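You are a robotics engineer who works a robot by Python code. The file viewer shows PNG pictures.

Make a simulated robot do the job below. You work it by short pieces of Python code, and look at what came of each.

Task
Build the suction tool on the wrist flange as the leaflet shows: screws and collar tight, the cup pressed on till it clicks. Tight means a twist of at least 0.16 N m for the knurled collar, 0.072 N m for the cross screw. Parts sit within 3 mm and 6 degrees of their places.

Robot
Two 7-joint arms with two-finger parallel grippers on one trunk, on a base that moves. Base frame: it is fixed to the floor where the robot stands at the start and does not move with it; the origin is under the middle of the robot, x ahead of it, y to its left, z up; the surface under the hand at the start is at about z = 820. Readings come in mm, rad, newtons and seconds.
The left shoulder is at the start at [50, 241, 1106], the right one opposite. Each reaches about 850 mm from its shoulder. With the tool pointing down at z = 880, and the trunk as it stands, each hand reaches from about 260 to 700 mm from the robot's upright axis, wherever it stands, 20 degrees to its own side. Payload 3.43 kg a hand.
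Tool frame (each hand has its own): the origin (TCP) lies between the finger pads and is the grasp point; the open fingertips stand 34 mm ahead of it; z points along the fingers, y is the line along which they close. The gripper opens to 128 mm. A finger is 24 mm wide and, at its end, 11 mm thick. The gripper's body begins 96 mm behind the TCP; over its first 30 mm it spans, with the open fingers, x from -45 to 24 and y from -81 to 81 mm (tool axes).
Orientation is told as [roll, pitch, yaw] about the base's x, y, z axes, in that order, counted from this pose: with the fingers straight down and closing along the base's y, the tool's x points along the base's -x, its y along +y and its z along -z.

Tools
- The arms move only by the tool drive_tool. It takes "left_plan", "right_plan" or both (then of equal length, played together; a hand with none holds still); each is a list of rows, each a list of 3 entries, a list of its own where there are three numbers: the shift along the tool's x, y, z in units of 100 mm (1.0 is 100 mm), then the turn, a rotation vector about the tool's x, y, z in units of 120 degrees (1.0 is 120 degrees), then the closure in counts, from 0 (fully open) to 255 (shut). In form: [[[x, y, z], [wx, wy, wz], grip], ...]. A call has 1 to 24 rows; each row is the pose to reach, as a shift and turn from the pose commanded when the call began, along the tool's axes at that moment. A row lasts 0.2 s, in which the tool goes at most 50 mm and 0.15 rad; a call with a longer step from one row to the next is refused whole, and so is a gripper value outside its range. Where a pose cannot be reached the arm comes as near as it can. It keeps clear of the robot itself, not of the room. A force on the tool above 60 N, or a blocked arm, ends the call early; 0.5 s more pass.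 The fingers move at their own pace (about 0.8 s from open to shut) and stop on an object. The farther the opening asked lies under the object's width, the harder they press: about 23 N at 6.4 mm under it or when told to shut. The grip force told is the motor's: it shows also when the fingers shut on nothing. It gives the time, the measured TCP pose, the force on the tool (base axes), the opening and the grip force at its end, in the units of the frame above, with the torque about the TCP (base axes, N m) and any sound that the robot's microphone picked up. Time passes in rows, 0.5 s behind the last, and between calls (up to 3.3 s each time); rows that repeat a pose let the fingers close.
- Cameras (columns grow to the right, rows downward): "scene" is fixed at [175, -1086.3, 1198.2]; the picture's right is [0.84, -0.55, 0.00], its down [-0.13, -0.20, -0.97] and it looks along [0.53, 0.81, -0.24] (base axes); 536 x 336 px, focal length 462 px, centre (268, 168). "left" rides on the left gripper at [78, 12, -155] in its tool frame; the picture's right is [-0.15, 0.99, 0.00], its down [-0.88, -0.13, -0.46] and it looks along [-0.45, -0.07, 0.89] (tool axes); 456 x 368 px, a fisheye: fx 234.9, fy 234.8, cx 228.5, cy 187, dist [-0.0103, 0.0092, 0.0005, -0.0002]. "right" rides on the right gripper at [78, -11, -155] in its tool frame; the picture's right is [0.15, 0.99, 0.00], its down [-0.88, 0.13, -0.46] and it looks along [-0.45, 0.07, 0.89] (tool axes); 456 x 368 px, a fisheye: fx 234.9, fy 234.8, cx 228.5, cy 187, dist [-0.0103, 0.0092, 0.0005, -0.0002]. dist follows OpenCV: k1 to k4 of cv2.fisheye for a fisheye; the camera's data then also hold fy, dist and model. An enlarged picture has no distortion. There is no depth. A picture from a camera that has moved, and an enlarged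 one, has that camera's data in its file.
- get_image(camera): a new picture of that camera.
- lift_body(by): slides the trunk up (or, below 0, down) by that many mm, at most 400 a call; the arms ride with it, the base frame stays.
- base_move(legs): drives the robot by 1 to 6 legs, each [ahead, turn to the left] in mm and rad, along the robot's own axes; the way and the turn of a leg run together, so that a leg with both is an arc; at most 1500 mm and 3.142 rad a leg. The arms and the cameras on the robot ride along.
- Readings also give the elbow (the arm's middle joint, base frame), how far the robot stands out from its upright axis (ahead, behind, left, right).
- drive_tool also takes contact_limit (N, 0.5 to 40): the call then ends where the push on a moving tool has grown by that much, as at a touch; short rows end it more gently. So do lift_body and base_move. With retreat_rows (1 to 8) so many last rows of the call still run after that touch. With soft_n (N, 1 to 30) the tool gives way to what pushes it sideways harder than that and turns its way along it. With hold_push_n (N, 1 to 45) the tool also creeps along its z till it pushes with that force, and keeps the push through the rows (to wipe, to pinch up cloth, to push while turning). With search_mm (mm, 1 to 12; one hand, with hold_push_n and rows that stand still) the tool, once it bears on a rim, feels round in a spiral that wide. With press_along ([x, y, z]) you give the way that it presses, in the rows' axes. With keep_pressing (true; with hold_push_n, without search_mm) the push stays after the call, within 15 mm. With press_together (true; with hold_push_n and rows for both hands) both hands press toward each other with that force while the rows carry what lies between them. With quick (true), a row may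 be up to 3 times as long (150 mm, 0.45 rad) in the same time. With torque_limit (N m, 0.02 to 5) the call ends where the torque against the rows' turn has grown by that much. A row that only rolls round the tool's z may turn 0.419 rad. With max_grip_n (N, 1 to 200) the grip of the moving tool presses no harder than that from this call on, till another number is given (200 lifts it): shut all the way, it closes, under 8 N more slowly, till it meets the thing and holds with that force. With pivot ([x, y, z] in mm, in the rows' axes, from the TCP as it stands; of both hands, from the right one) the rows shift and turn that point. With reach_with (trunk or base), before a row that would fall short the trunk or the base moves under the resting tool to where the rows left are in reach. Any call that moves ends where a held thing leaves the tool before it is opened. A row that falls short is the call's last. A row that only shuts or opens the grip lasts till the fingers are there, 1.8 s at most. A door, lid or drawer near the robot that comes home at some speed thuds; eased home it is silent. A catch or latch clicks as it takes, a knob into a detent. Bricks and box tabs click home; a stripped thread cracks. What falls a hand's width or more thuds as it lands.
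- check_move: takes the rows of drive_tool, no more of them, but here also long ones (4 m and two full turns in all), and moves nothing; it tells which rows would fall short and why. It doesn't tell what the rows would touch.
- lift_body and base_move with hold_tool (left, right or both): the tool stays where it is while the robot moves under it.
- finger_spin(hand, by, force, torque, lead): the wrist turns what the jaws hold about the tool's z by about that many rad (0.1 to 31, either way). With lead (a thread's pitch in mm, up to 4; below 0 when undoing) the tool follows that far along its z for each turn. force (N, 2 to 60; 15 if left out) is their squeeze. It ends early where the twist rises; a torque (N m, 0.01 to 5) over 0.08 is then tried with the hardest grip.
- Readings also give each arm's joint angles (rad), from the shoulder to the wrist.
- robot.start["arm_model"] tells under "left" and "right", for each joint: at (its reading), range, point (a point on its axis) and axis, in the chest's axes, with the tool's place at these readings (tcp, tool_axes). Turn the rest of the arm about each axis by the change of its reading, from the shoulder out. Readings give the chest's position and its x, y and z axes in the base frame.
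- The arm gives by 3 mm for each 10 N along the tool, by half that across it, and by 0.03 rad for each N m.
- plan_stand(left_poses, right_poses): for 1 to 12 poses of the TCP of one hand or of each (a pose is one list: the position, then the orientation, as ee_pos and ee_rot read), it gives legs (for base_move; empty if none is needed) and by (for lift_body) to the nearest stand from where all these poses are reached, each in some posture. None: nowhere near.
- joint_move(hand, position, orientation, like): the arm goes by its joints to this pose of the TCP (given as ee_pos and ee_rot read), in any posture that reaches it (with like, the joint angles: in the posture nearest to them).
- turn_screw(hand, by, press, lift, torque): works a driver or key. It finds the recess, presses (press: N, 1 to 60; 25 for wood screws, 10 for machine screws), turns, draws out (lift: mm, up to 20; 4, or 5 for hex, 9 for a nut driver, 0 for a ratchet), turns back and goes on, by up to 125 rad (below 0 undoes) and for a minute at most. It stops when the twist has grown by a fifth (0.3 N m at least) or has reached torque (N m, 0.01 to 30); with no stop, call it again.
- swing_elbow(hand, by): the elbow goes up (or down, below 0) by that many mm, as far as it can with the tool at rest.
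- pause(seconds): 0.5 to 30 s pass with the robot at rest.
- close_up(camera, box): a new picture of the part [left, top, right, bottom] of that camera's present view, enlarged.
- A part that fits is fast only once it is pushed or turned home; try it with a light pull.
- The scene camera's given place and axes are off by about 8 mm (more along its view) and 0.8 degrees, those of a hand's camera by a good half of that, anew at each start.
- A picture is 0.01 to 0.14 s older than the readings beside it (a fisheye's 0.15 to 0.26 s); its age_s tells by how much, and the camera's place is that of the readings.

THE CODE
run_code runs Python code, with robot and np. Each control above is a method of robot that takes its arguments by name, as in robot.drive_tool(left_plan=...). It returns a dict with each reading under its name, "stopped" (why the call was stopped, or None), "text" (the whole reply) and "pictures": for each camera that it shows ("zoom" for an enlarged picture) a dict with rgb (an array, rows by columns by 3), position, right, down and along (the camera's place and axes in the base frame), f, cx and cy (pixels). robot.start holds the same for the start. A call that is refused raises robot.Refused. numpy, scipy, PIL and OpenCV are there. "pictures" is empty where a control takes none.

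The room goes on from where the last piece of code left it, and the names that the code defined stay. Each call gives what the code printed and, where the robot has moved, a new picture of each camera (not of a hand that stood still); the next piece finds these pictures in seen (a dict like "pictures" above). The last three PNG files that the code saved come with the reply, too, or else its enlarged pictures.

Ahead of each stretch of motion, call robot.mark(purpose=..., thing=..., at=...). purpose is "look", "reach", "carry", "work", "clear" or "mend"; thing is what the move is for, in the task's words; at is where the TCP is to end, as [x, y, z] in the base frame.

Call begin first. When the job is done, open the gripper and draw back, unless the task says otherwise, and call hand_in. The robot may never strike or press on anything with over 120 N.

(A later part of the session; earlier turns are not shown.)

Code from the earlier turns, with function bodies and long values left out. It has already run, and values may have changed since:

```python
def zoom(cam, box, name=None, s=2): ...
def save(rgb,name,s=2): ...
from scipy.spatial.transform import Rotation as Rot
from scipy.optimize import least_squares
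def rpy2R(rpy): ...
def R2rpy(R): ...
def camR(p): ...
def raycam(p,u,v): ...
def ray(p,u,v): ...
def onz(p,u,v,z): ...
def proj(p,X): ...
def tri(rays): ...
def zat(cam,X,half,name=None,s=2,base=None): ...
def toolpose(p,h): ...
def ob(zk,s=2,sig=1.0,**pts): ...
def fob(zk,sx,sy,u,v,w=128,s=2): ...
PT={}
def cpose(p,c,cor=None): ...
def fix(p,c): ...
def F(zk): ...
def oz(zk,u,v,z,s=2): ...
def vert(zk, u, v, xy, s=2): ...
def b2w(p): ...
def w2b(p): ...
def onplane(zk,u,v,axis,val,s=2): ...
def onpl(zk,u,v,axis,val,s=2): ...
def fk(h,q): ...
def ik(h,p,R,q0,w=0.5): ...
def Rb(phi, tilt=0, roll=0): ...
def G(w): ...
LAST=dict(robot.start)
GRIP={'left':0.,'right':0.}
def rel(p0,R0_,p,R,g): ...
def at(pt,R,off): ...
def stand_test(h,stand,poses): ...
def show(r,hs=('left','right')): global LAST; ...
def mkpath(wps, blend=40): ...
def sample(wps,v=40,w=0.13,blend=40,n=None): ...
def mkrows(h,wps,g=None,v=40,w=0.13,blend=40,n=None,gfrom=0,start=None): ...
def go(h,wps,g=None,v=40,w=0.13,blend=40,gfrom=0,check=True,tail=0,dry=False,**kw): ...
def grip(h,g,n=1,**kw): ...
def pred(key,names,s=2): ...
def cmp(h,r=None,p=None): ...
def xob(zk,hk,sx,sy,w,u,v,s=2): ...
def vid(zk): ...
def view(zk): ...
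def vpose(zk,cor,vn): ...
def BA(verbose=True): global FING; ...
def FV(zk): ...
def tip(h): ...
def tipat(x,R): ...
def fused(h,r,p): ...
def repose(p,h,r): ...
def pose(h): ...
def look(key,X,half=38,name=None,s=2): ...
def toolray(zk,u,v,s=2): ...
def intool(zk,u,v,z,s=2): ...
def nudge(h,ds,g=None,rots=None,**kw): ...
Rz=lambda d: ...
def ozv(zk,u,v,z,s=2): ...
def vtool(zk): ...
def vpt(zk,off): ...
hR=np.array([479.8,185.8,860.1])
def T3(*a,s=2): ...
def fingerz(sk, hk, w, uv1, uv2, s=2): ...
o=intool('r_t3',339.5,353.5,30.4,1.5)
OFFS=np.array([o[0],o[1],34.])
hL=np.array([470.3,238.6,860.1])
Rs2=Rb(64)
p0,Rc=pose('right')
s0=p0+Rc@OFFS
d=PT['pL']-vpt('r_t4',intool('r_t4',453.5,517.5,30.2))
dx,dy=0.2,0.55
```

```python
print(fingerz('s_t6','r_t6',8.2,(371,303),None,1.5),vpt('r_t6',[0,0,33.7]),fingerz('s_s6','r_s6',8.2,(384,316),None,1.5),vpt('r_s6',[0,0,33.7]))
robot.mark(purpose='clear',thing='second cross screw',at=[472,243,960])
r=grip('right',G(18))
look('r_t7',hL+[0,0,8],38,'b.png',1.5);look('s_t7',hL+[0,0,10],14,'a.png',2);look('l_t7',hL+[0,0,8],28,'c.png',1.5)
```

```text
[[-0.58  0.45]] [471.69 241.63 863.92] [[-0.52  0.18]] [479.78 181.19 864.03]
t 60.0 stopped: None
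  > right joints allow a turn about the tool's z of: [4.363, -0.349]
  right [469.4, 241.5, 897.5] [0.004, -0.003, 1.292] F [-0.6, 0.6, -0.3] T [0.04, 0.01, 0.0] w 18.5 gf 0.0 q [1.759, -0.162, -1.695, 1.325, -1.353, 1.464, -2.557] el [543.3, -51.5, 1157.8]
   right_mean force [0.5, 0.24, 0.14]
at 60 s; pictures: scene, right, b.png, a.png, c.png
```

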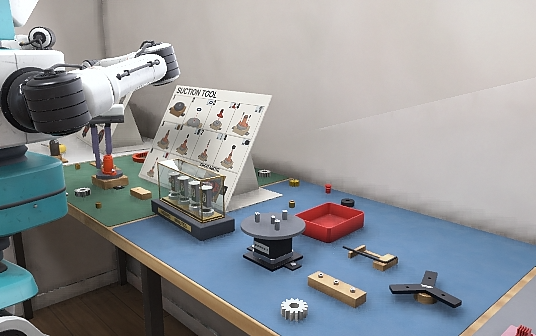

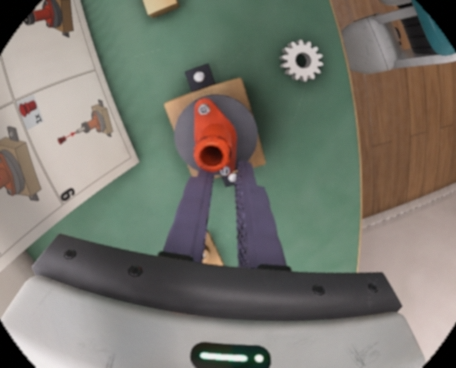

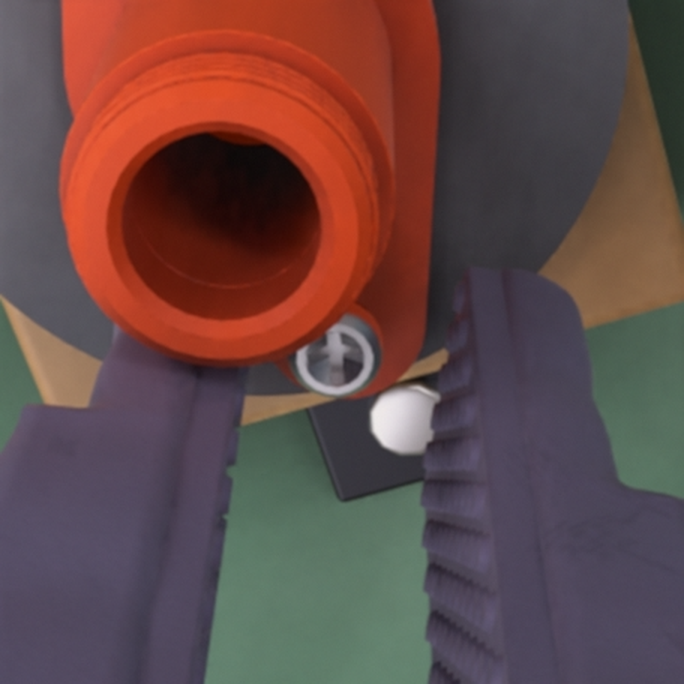

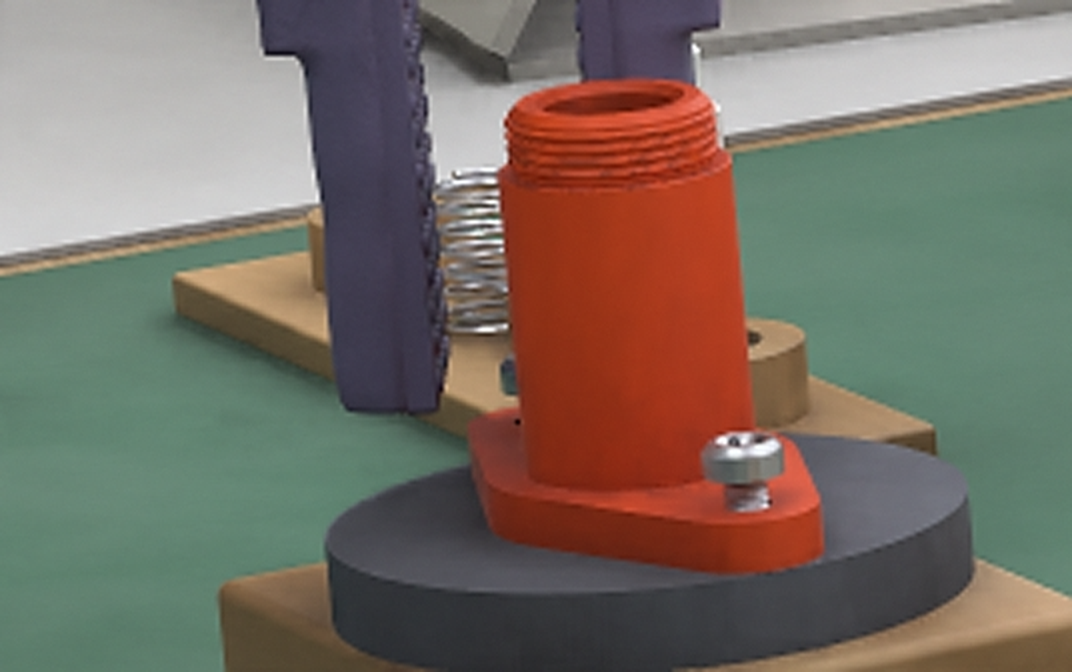

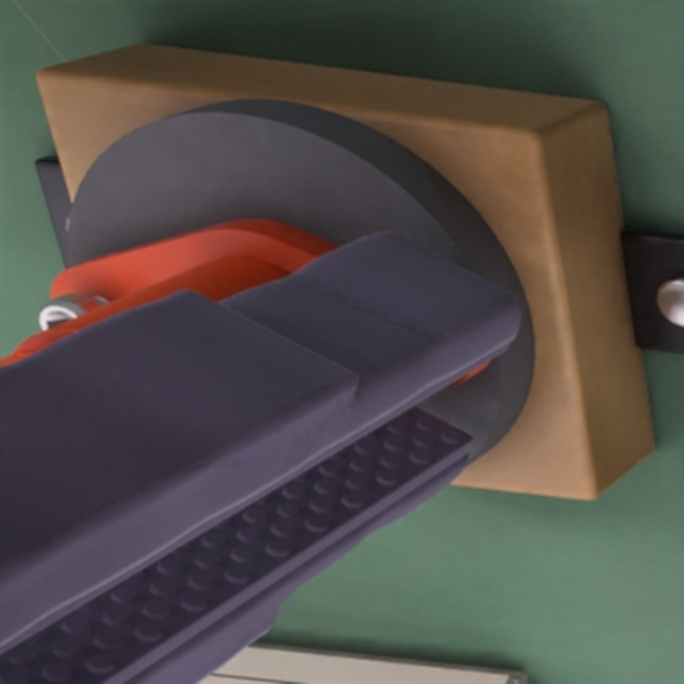

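```python
sd0=oz('l_b0d',100,408,835);sd1=oz('l_b0d',653,429,834);print(w2b(sd0),w2b(sd1),w2b(oz('l_b0d',417,420,834)),w2b(T3(('l_b0d',653,429),('s_sd',220,257),('l_sd',892,319))))
Rd=Rb(92,35); dg=b2w([545,753,830])
INC=45; PH=88
RhR=Rb(PH,INC); ax=RhR[:,2]; dtip=b2w([480,260,940]); RhL=Rb(PH,35-(90-INC))
pl,Rl=pose('left');pr,Rr_=pose('right')
print(robot.check_move(left_plan=[rel(pl,Rl,*tipat(dg+[0,0,100],Rd),200),rel(pl,Rl,*tipat(dg,Rd),200),rel(pl,Rl,*tipat(dg+[0,0,100],Rd),200),rel(pl,Rl,*tipat(dtip-ax*65,RhL),200)])['text'])
seq=[(pr+[0,0,70],Rr_),tipat(dtip-ax*235,RhR),tipat(dtip-ax*105,RhR),tipat(hR+[0,0,180],Rb(70)),tipat(hR+[0,0,110],Rb(70)),tipat(hL+[0,0,180],Rb(64)),tipat(hL+[0,0,110],Rb(64))]
print(robot.check_move(right_plan=[rel(pr,Rr_,p,R,200) for p,R in seq])['text'])
def chest(p,R):
    Rs_=Rot.from_euler('z',LAST['robot x, y, heading'][2]).as_matrix(); return Rs_.T@(np.array(p)-LAST['chest position']),Rs_.T@R
q=np.array(LAST['right_joint angles'])
for p,R in seq: q,e=ik('right',*chest(p,R),q); print(q,round(e,1))
q=np.array(LAST['left_joint angles'])
for p,R in [tipat(dg+[0,0,100],Rd),tipat(dg,Rd),tipat(dtip-ax*65,RhL)]: q,e=ik('left',*chest(p,R),q); print(q,round(e,1))
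```

```text
[553.28 610.7  835.  ] [537.26 807.77 834.  ] [544.37 723.59 834.  ] [541.12 819.41 825.64]
every row is in reach
every row is in reach
[ 1.87 -0.17 -1.6   1.27 -1.27  1.58 -2.59] 0.0
[ 1.79  0.54 -1.11  2.08 -1.38  1.22 -2.77] 0.0
[ 1.66  0.3  -1.32  1.98 -1.71  1.07 -2.68] 0.0
[ 1.94 -0.03 -1.34  1.35 -1.25  1.85 -2.66] 0.0
[ 1.82  0.01 -1.43  1.48 -1.33  1.74 -2.62] 0.0
[ 1.96 -0.21 -1.37  1.08 -1.27  1.84 -2.65] 0.0
[ 1.84 -0.17 -1.45  1.23 -1.34  1.73 -2.59] 0.0
[ 1.68  0.9  -1.62  0.72 -2.12  1.42 -1.93] 0.0
[ 1.49  0.9  -1.64  0.71 -2.1   1.25 -1.82] 0.0
[ 1.88  0.93 -1.46  1.94 -1.14  1.7  -0.76] 0.0
at 60 s; pictures: scene
```

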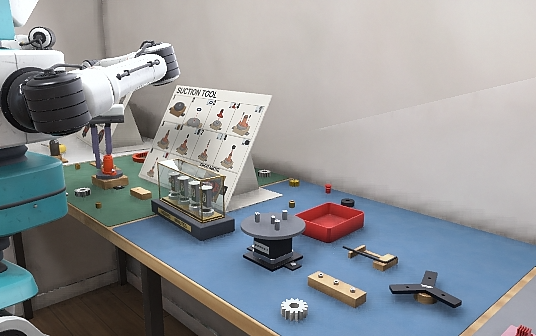

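```python
def go2(lw,rw,gl=None,gr=None,v=40,w=0.13,blend=40,glfrom=0,grfrom=0,**kw):
    n=max(len(mkrows('left',lw,gl,v,w,blend)),len(mkrows('right',rw,gr,v,w,blend))); assert n<=24,n
    a=mkrows('left',lw,gl,v,w,blend,n=n,gfrom=glfrom); b=mkrows('right',rw,gr,v,w,blend,n=n,gfrom=grfrom)
    t=robot.check_move(left_plan=a,right_plan=b)['text']
    if 'every row is in reach' not in t: print('NOT RUN:',t); return None
    r=robot.drive_tool(left_plan=a,right_plan=b,**kw); GRIP['left']=a[-1][2]; GRIP['right']=b[-1][2]
    return show(r)
robot.mark(purpose='reach',thing='cross screwdriver',at=tipat(dg,Rd)[0].tolist())
r=go2([tipat(b2w([515,600,945]),Rb(70,25)),tipat(b2w([543,745,885]),Rd)],[(pr+[0,0,65],Rr_),tipat(dtip-ax*250,RhR)],gl=G(40),gr=G(48),grfrom=6,blend=30)
if r:
    look('l_d1',b2w([547,670,833]),62,'a.png');look('l_d1b',b2w([543,770,830]),50,'b.png');look('s_d1',b2w([543,750,850]),18,'c.png')
```

```text
t 63.2 stopped: None
  > left joints allow a turn about the tool's z of: [1.047, -5.061]
  > right joints allow a turn about the tool's z of: [6.283, -0.175]
  left [404.0, 810.1, 911.7] [0.004, -0.608, 1.782] F [1.0, -0.1, 0.0] T [-0.03, -0.03, 0.0] w 39.6 gf 0.0 q [1.527, 0.951, -1.473, 0.826, -2.213, 1.41, -1.861] el [188.4, 505.0, 1098.5]
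  right [454.4, 142.9, 1141.4] [-0.006, -0.784, 1.723] F [-0.6, -0.5, -0.5] T [0.0, -0.03, 0.03] w 48.2 gf 0.1 q [1.861, 0.578, -1.14, 2.07, -1.304, 1.201, -2.798] el [592.1, -274.7, 1191.6]
at 63 s; pictures: scene, right, left, a.png, b.png, c.png
```

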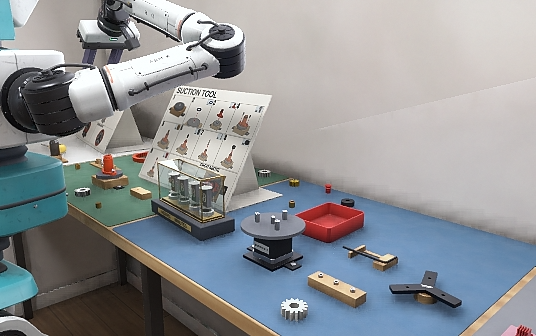

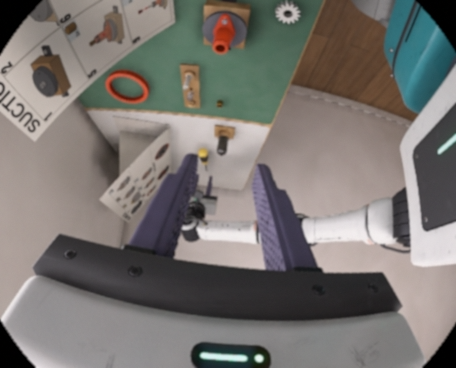

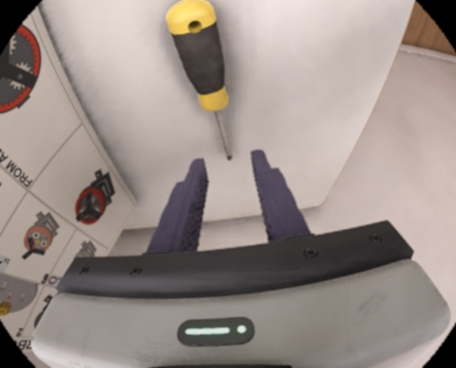

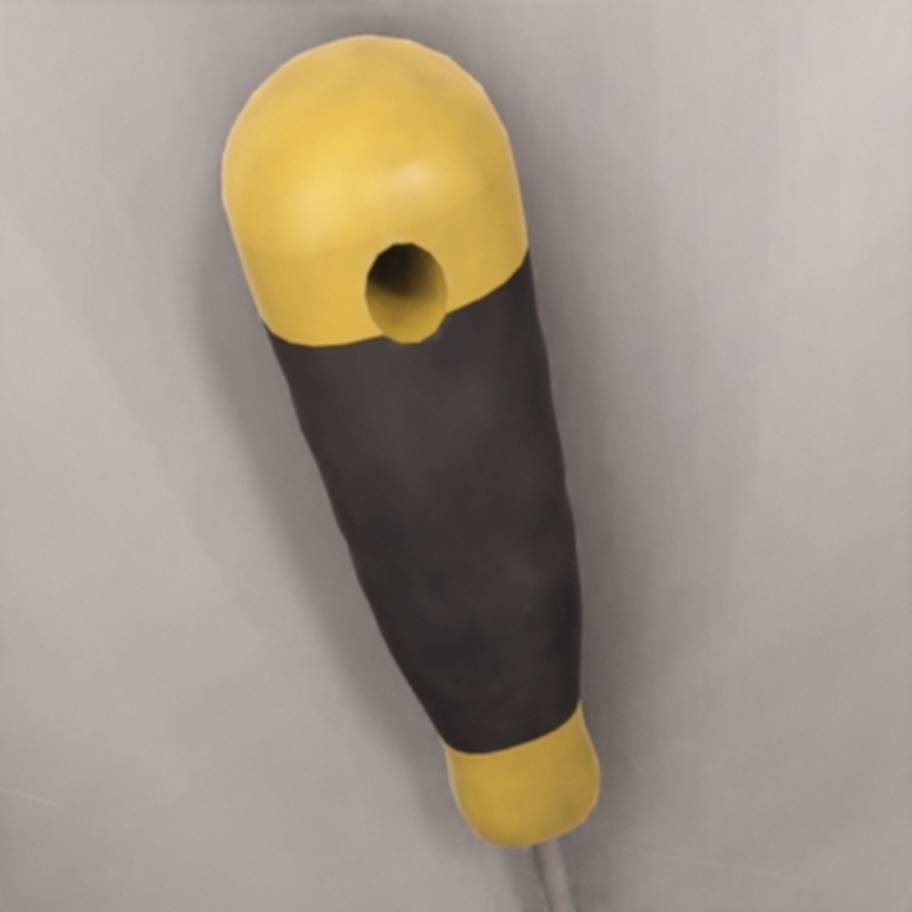

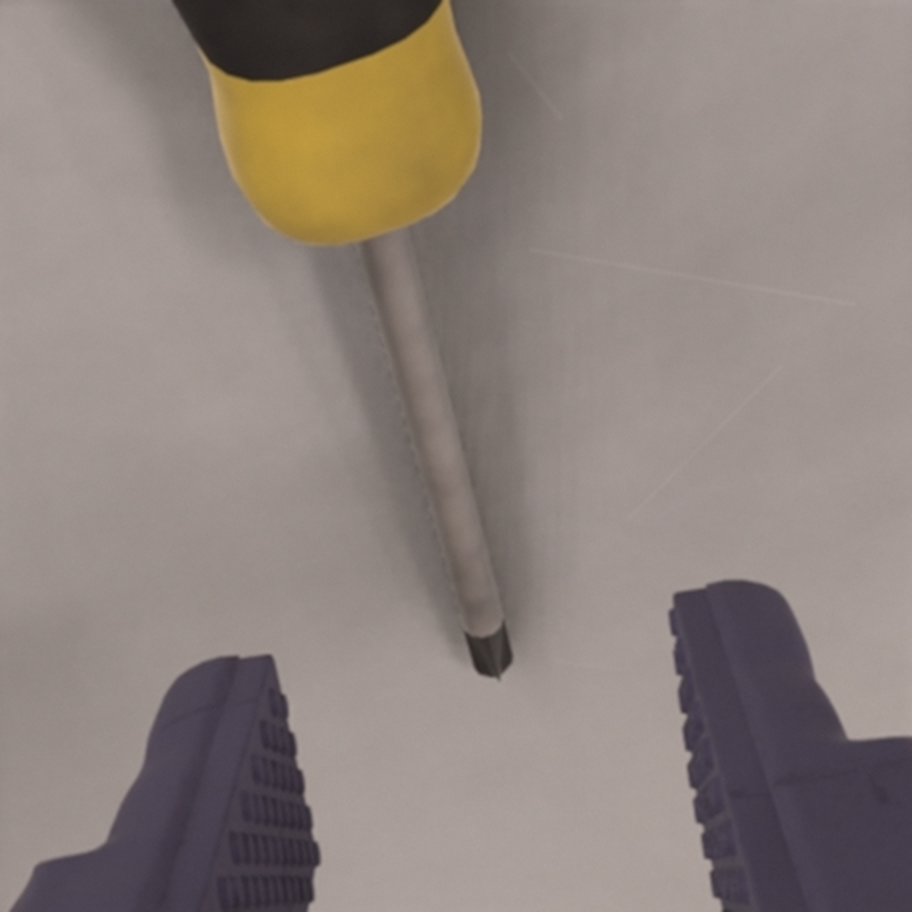

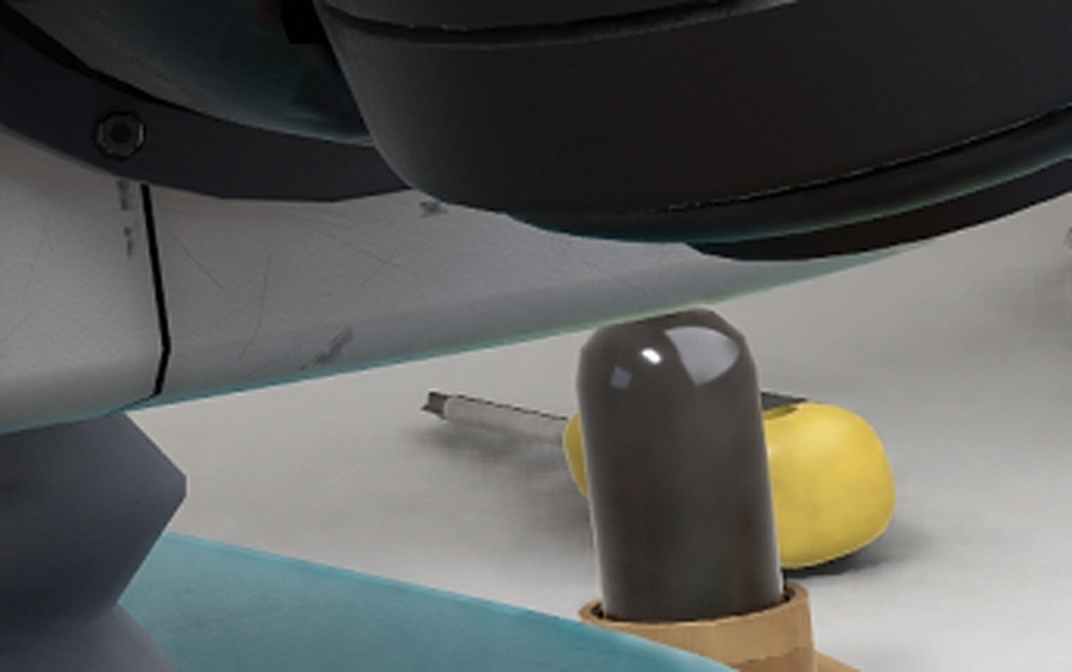

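```python
tp=tri([ray(FV(k),u/2,v/2) for k,u,v in [('l_b0d',653,429),('s_sd',220,257),('l_sd',892,319),('l_d1b',500,680)]]);print(w2b(tp[0]),tp[1])
hp=tri([ray(FV(k),u/2,v/2) for k,u,v in [('l_b0d',187,429),('l_sd2',264,579),('l_d1',406,293),('s_sd',650,268)]]);print(w2b(hp[0]),hp[1])
# axis from planes through the shaft's middle line
def plane(zk,a,b,s=2):
    o,d1=ray(FV(zk),a[0]/s,a[1]/s);_,d2=ray(FV(zk),b[0]/s,b[1]/s);n=np.cross(d1,d2);n/=np.linalg.norm(n);return n,n@o
pls=[plane('l_d1b',(386,238),(483,628)),plane('s_sd',(250,259),(390,288)),plane('l_b0d',(420,421),(620,426)),plane('l_sd',(694,387),(862,329))]
def line(pls):
    N=np.array([p[0] for p in pls]);c=np.array([p[1] for p in pls]);d=np.linalg.svd(N)[2][-1]
    return np.linalg.lstsq(np.vstack([N,d]),np.r_[c,d@tp[0]],rcond=None)[0],d
p_,d_=line(pls); d_*=np.sign(d_[1]); print(w2b(p_),w2b(d_),np.degrees(np.arcsin(d_[2])),np.degrees(np.arctan2(*w2b(d_)[1::-1])))
def prof(zk,pts,p,d,s=2):
    out=[]
    for u,v in pts:
        o,e=ray(FV(zk),u/s,v/s); n=np.cross(d,e); rr=abs((o-p)@n)/np.linalg.norm(n)
        t=np.linalg.lstsq(np.stack([d,-e],1),o-p,rcond=None)[0][0]; out.append((round(float(t),1),round(float(rr),1)))
    return out
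print(prof('l_d1',[(370,35),(290,62),(238,120),(222,180),(240,270),(265,328),(305,435),(348,550),(395,660),(440,738),(455,800),(480,838)],p_,d_))
print(prof('l_d1',[(440,50),(505,130),(525,235),(543,340),(564,470),(580,590),(581,700),(600,770),(590,815)],p_,d_))
print(prof('l_d1b',[(360,243),(413,232),(464,628),(502,622)],p_,d_))
```

```text
[541.21 819.71 825.59] [0.23112118180582056, 1.5201007299578337, 1.3526417654345138, 0.27377459941053256]
[548.74 629.62 850.58] [0.6192044580092942, 0.4429540480477006, 0.2149326336118321, 0.6336551283238129]
[541.64 819.69 825.37] [-0.04  1.   -0.06] -3.707634737377979 92.40519186064786
[(-207.0, 2.2), (-206.8, 6.2), (-204.0, 13.0), (-200.1, 16.6), (-192.5, 18.0), (-186.6, 17.5), (-174.5, 17.3), (-159.1, 17.0), (-140.8, 15.9), (-124.4, 13.1), (-111.0, 14.0), (-100.4, 11.8)]
[(-204.7, 8.8), (-197.6, 13.9), (-188.2, 14.3), (-177.4, 14.4), (-161.6, 14.5), (-143.9, 14.0), (-124.3, 11.3), (-109.0, 12.4), (-98.7, 9.2)]
[(-94.4, 3.1), (-94.0, 2.7), (-15.5, 2.9), (-14.6, 2.7)]
at 63 s; pictures: none, as the robot has not moved
```

```python
Rd=Rb(92.6,35); dg=b2w([544.2,759,828.2])
r=go('left',[tipat(dg+[0,-2,22],Rd),tipat(dg,Rd)],g=G(20),v=9,blend=15,contact_limit=3)
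print(w2b(tip('left')))
look('l_d2',b2w([543,755,830]),60,'a.png',1.5);look('s_d2',b2w([543,750,840]),14,'b.png',1.5)
```

```text
t 66.0 stopped: None
  > left joints allow a turn about the tool's z of: [1.047, -5.061]
  left [405.7, 825.5, 856.0] [-0.002, -0.613, 1.796] F [0.4, -0.2, 0.1] T [0.02, 0.03, -0.02] w 19.5 gf 0.2 q [1.424, 0.873, -1.477, 0.648, -2.196, 1.262, -1.871] el [207.2, 501.0, 1079.7]
[545.4  759.58 828.62]
at 66 s; pictures: scene, left, a.png, b.png
```

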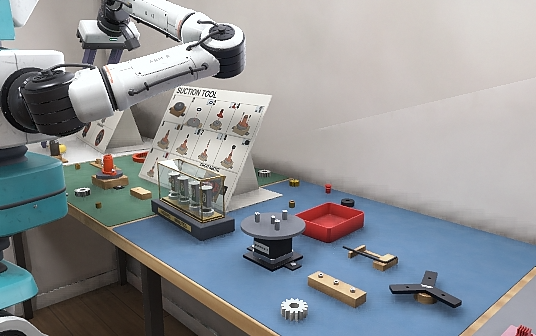

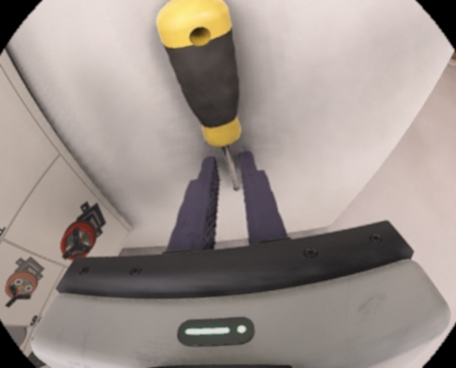

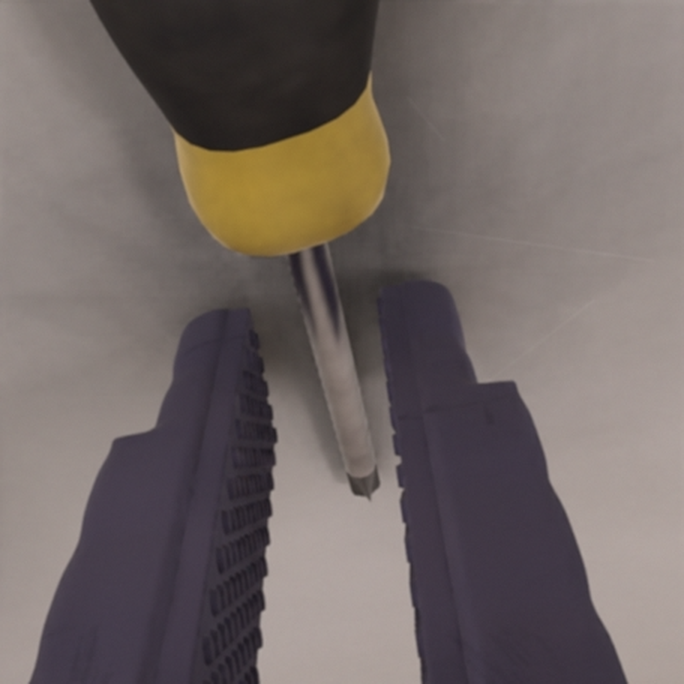

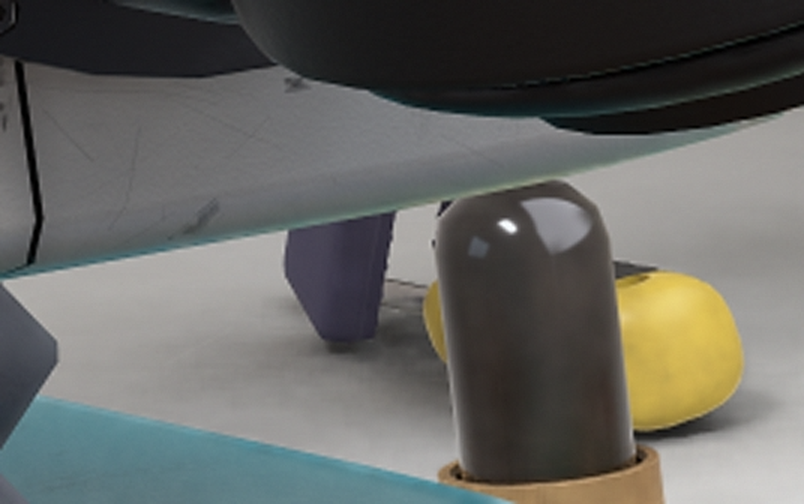

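```python
r=nudge('left',[b2w([-0.9,0,-1.3])],contact_limit=3)
r=grip('left',255,max_grip_n=200)
DPICK=pose('left'); print(w2b(tip('left')))
look('l_d3',b2w([543,755,830]),60,'a.png',1.5); img0=robot.get_image(camera='left')['pictures']['left']
if 3<r['left_gripper_width']<7:
    robot.mark(purpose='carry',thing='cross screwdriver',at=tipat(dtip-ax*61,RhL)[0].tolist())
    r=go('left',[(DPICK[0]+[0,-3,30],DPICK[1])],v=12)
    look('l_d4',tip('left')+b2w([0,-4,2]),60,'b.png',1.5)
    save(np.hstack([img0['rgb'],robot.get_image(camera='left')['pictures']['left']['rgb']]),'c.png',1.5)
```

```text
t 66.5 stopped: None
  > left joints allow a turn about the tool's z of: [1.047, -5.061]
  left [404.4, 825.7, 854.5] [-0.002, -0.613, 1.796] F [1.1, 0.0, -0.2] T [0.0, -0.02, -0.02] w 19.5 gf 0.1 q [1.422, 0.881, -1.477, 0.66, -2.196, 1.262, -1.868] el [206.3, 498.2, 1076.7]
t 67.3 stopped: None
  > left joints allow a turn about the tool's z of: [1.047, -5.061]
  left [404.2, 824.5, 854.6] [-0.002, -0.613, 1.796] F [-0.1, 1.0, 0.6] T [-0.04, 0.02, -0.02] w 5.5 gf 23.2 q [1.421, 0.881, -1.477, 0.66, -2.196, 1.26, -1.866] el [204.3, 497.8, 1074.6]
   left_mean force [0.13, 0.01, 0.73]
[543.76 759.18 827.43]
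t 68.6 stopped: None
  > left joints allow a turn about the tool's z of: [1.047, -5.061]
  left [405.2, 821.4, 883.8] [-0.002, -0.613, 1.796] F [0.4, -0.3, -0.8] T [0.01, 0.02, -0.05] w 5.5 gf 23.1 q [1.475, 0.904, -1.475, 0.71, -2.206, 1.325, -1.874] el [197.9, 503.9, 1085.3]
at 69 s; pictures: scene, left, a.png, b.png, c.png
```

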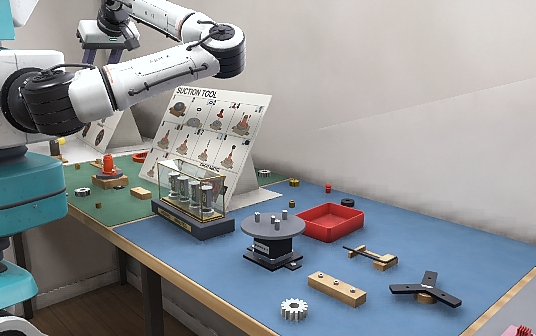

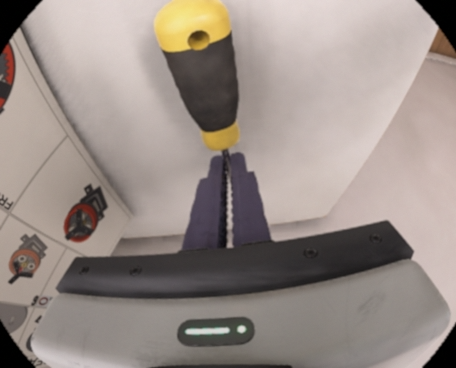

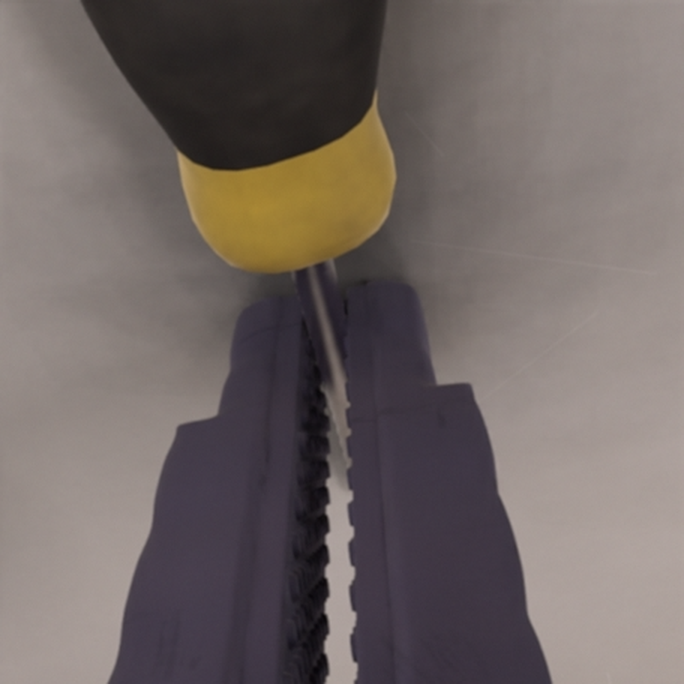

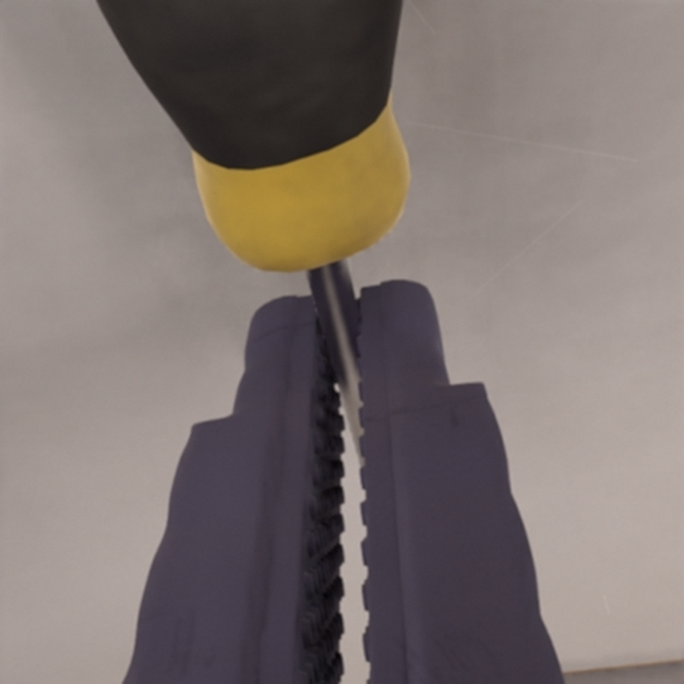

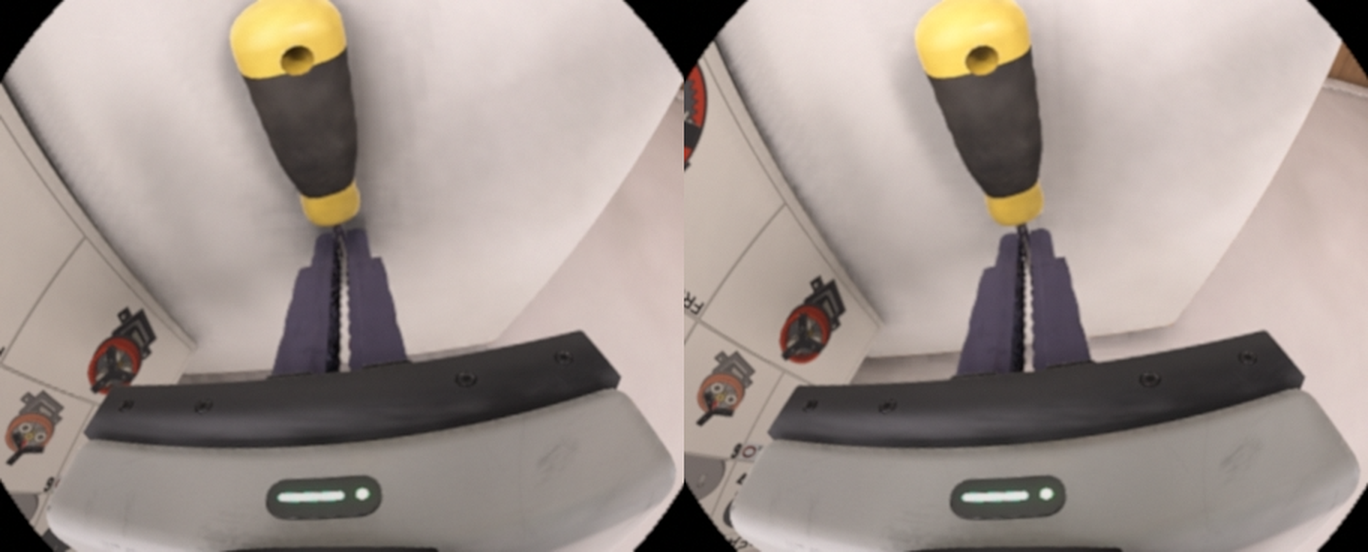

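```python
aL=DPICK[1].T@d_; aL[1]=0; aL/=np.linalg.norm(aL); tL=DPICK[1].T@(p_-DPICK[0]); tL[1]=0; print(aL,tL)
RhL=Rb(PH,np.degrees(np.arcsin(aL[2]))-(90-INC)); print(RhL@aL,ax)
r=go('left',[at(b2w([535,760,950]),Rb(92,27),tL),at(b2w([505,500,965]),Rb(90,8),tL),at(dtip,RhL,tL)],v=34,blend=70)
if r:
    look('r_h1',dtip-ax*150,56,'a.png');look('l_h1',dtip-ax*150,75,'b.png');look('s_h1',dtip-ax*40,24,'c.png')
```

```text
[-0.78  0.    0.63] [-48.35   0.    70.15]
[-0.1   0.7  -0.71] [-0.1   0.7  -0.71]
t 72.8 stopped: None
  > left joints allow a turn about the tool's z of: [2.269, -3.84]
  left [431.2, 301.8, 1015.3] [-0.001, 0.112, 1.712] F [-0.4, -0.5, -0.6] T [0.03, -0.02, -0.01] w 5.1 gf 23.6 q [1.864, 0.897, -1.445, 1.955, -1.185, 1.742, -0.717] el [192.1, 496.1, 1171.3]
at 73 s; pictures: scene, left, a.png, b.png, c.png
```

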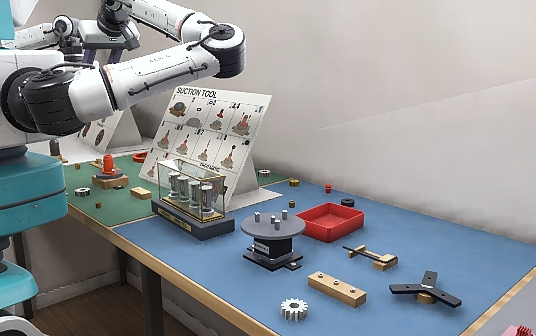

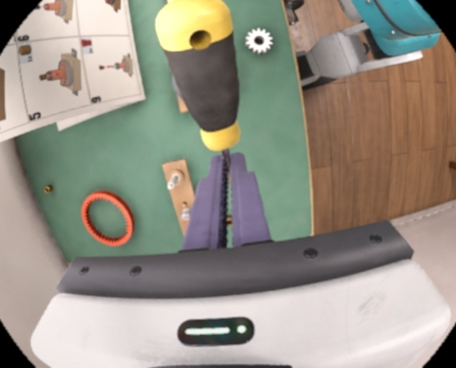

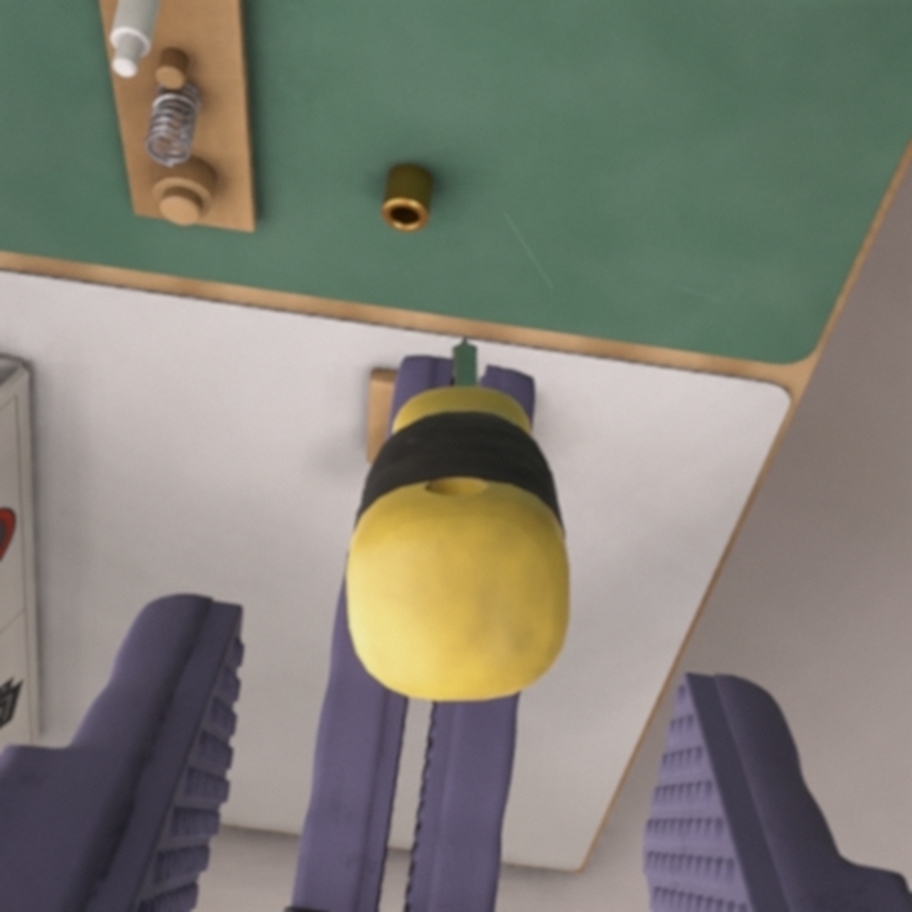

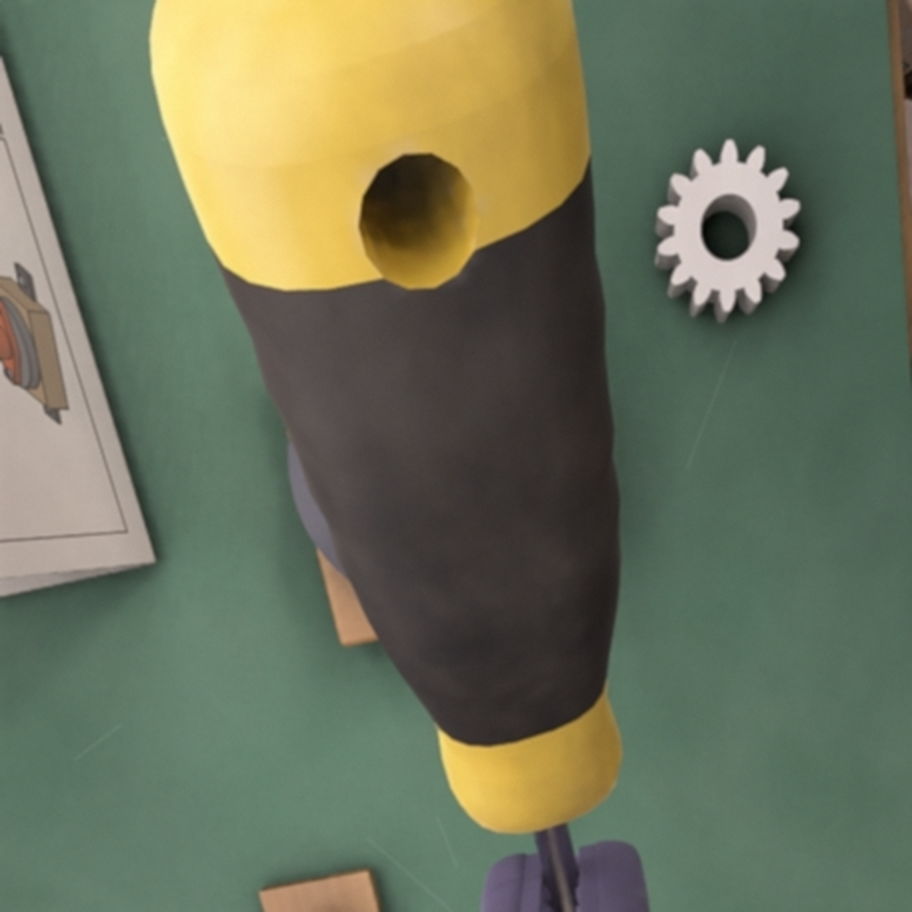

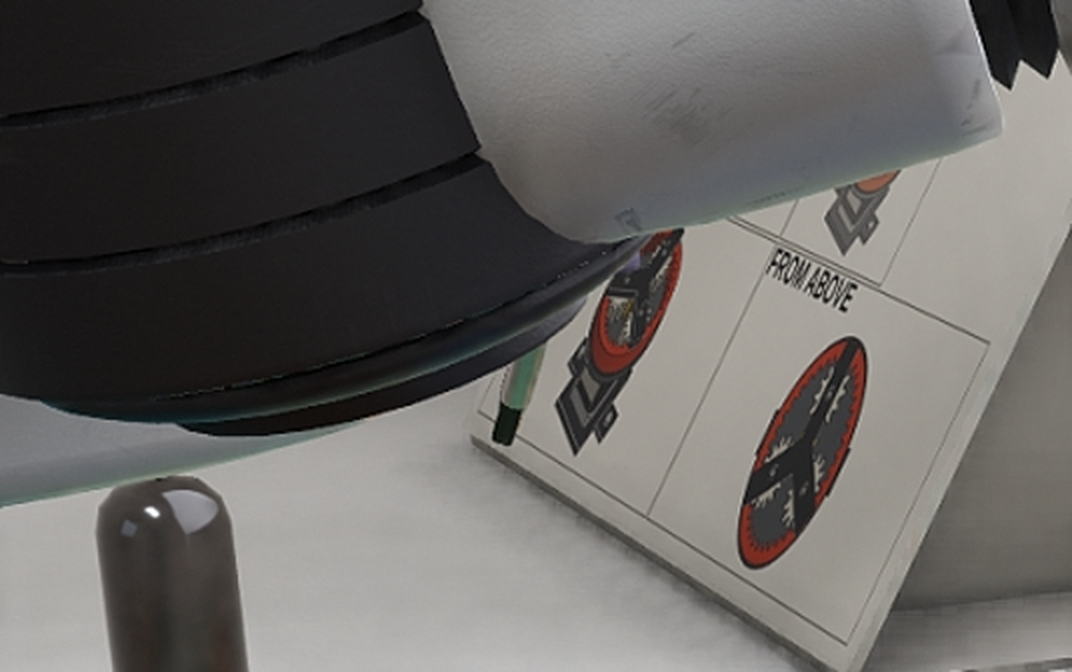

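```python
pr,Rr_=vtool('r_h1'); pl,Rl=vtool('l_h1')
def f(x):
    t=x[:3]; a=np.array([x[3],x[4],1.]); a/=np.linalg.norm(a); s,rh,yo=x[5:8]
    e=np.cross([0,1,0],a); W=lambda q: pr+Rr_@q
    off=rh*e+np.array([0,yo,0])
    return np.r_[(proj(FV('r_h1'),W(t))*2-[465,338])/2,(proj(FV('s_h1'),W(t))*2-[502,446])/4,(proj(FV('r_h1'),W(t-a*s+off))*2-[456,486])/2,(proj(FV('l_h1'),W(t-a*s-off))*2-[418,221])/12,
        (s-191.3)/1.0,(rh-14)/1.0,yo/1.0,(W(t)-(pl+Rl@tL))/1.5]
so=least_squares(f,np.r_[0,0,284,0,0,191,14,0]); print(so.x.round(4).tolist(),so.fun)
print('from left grip',Rr_.T@(pl+Rl@tL-pr),(Rr_.T@Rl@aL).round(4).tolist())
t=so.x[:3];a=np.r_[so.x[3:5],1];a/=np.linalg.norm(a)
print(prof('r_h1',[(460,701),(348,590),(569,595),(460,411),(460,388),(394,425),(531,428)],pr+Rr_@t,Rr_@a))
```

```text
[-3.0785, 0.1829, 283.657, -0.013, -0.0007, 191.8297, 13.2544, -2.2391] [ 0.2  -0.94 -0.27 -1.25  0.33 -0.06 -0.92  0.61  0.53 -0.75 -2.24  0.23  0.75  0.88]
from left grip [ -1.39   0.7  283.84] [0.0012, 0.0012, 1.0]
[(-240.0, 0.7), (-208.1, 15.1), (-207.6, 15.4), (-82.6, 0.6), (-60.6, 0.8), (-106.5, 13.1), (-105.2, 13.1)]
at 73 s; pictures: none, as the robot has not moved
```

```python
pr,Rr_=pose('right')
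Rn=Rr_@Rot.from_rotvec([0,-0.009,0]).as_matrix(); pn=pr+Rr_@[-1.0,0.3,113.7]
robot.mark(purpose='reach',thing='cross screwdriver',at=pn.tolist())
r=go('right',[(pn,Rn)],g=G(42),v=22)
look('r_h2',dtip-ax*150,56,'a.png',1.5)
print(pose('right')[1].T@(pose('left')[0]+pose('left')[1]@(tL-aL*175)-pose('right')[0]))
print(intool('r_h2',342,342,0,1.5))
```

```text
t 74.6 stopped: None
  > right joints allow a turn about the tool's z of: [5.76, -0.175]
  right [442.5, 223.9, 1060.9] [-0.001, -0.79, 1.72] F [-0.6, 0.4, 1.0] T [0.0, 0.03, 0.02] w 42.0 gf 0.0 q [1.759, 0.374, -1.344, 2.019, -1.602, 1.028, -2.691] el [600.5, -207.4, 1165.7]
[-1.11 -0.06 -6.38]
[10.4  -1.85  0.  ]
at 75 s; pictures: scene, right, a.png
```

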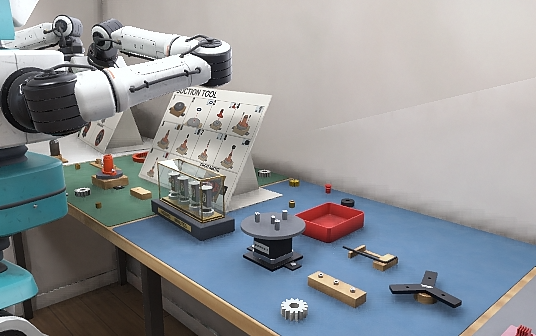

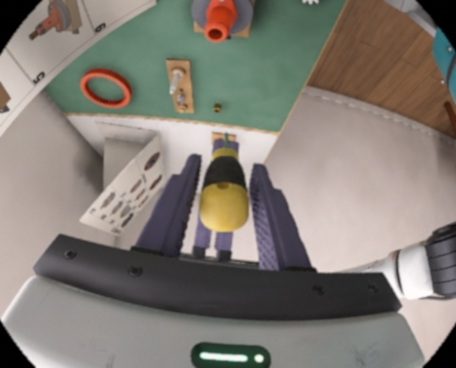

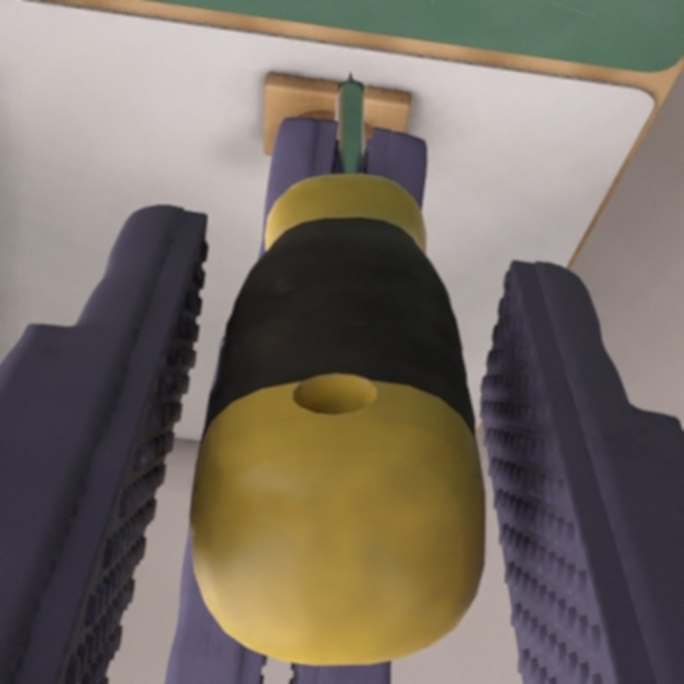

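```python
print(intool('r_h2',351,73,169,1.5),intool('r_h2',335,394,-22.5,1.5),intool('r_h2',191,525,-27,1.5),intool('r_h2',484,545,-27,1.5),intool('r_h2',265,240,60,1.5),intool('r_h2',426,248,60,1.5))
look('l_h2',dtip-ax*150,95,'b.png',1.5)
```

```text
[  1.81  -1.94 169.  ] [ 14.65  -2.76 -22.5 ] [ -0.98 -15.84 -27.  ] [  1.52  15.43 -27.  ] [ -0.94 -14.1   60.  ] [ 1.84 12.08 60.  ]
at 75 s; pictures: b.png
```

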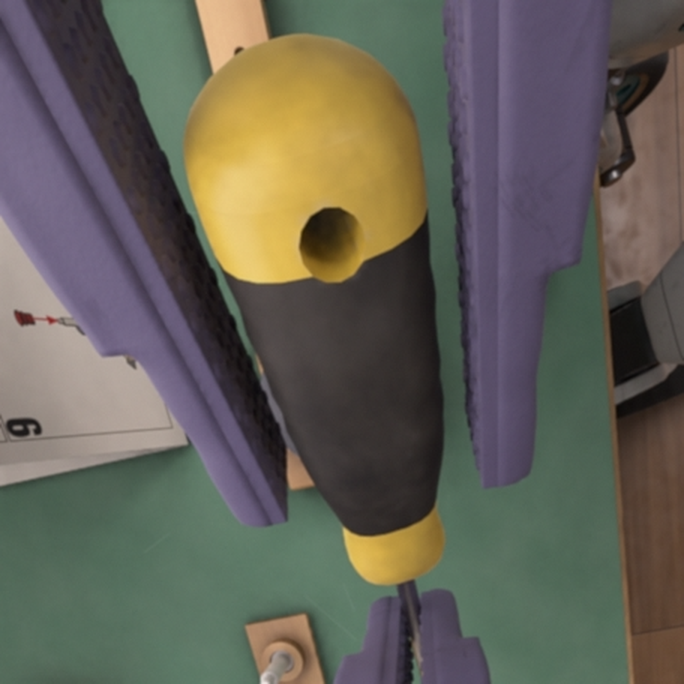

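```python
r=grip('right',255,max_grip_n=200); print(r['left_ft_force'],r['left_ft_torque'],r['left_gripper_width'])
if 26<r['right_gripper_width']<34 and r['right_grasp_force']>15:
    HOL=pose('left'); HOR=pose('right')
    park=(b2w([480,415,1025]),Rb(PH,0))
    robot.mark(purpose='clear',thing='cross screwdriver',at=park[0].tolist())
    r=grip('left',G(24))
    r=go('left',[(HOL[0]+b2w([0,30,18]),HOL[1]),park],v=34,blend=20)
    print(r['right_gripper_width'],r['right_grasp_force'])
    pr,Rr_=pose('right')
    look('r_h3',pr+Rr_@[0,0,30],56,'a.png',1.5);look('s_h3',pr+Rr_@[0,0,160],14,'b.png',1.5)
```

```text
t 75.6 stopped: None
  > right joints allow a turn about the tool's z of: [5.76, -0.175]
  right [442.6, 222.0, 1060.4] [-0.002, -0.79, 1.722] F [0.0, 0.1, -0.7] T [-0.04, 0.02, 0.0] w 33.0 gf 23.5 q [1.759, 0.375, -1.342, 2.023, -1.602, 1.028, -2.69] el [602.4, -205.4, 1166.8]
   right_mean force [-0.16, 0.03, -0.13]
[-0.5, 0.2, -0.9] [0.06, -0.02, 0.0] 5.1
t 76.4 stopped: None
  > left joints allow a turn about the tool's z of: [2.269, -3.84]
  left [430.8, 302.0, 1016.2] [0.0, 0.11, 1.71] F [0.0, 0.8, -0.2] T [0.01, 0.0, -0.02] w 24.2 gf 0.1 q [1.866, 0.897, -1.445, 1.951, -1.185, 1.744, -0.721] el [195.1, 499.1, 1168.4]
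   left_mean force [-0.09, 0.2, -0.02]
t 78.5 stopped: None
  > left joints allow a turn about the tool's z of: [1.745, -4.189]
  left [399.1, 492.9, 1024.5] [-0.005, -0.002, 1.717] F [-0.3, -0.4, -0.7] T [0.04, 0.04, 0.01] w 24.2 gf 0.1 q [1.881, 1.15, -1.475, 1.672, -1.401, 1.93, -1.278] el [119.8, 514.3, 1150.4]
33.0 22.7
at 78 s; pictures: scene, right, left, a.png, b.png
```

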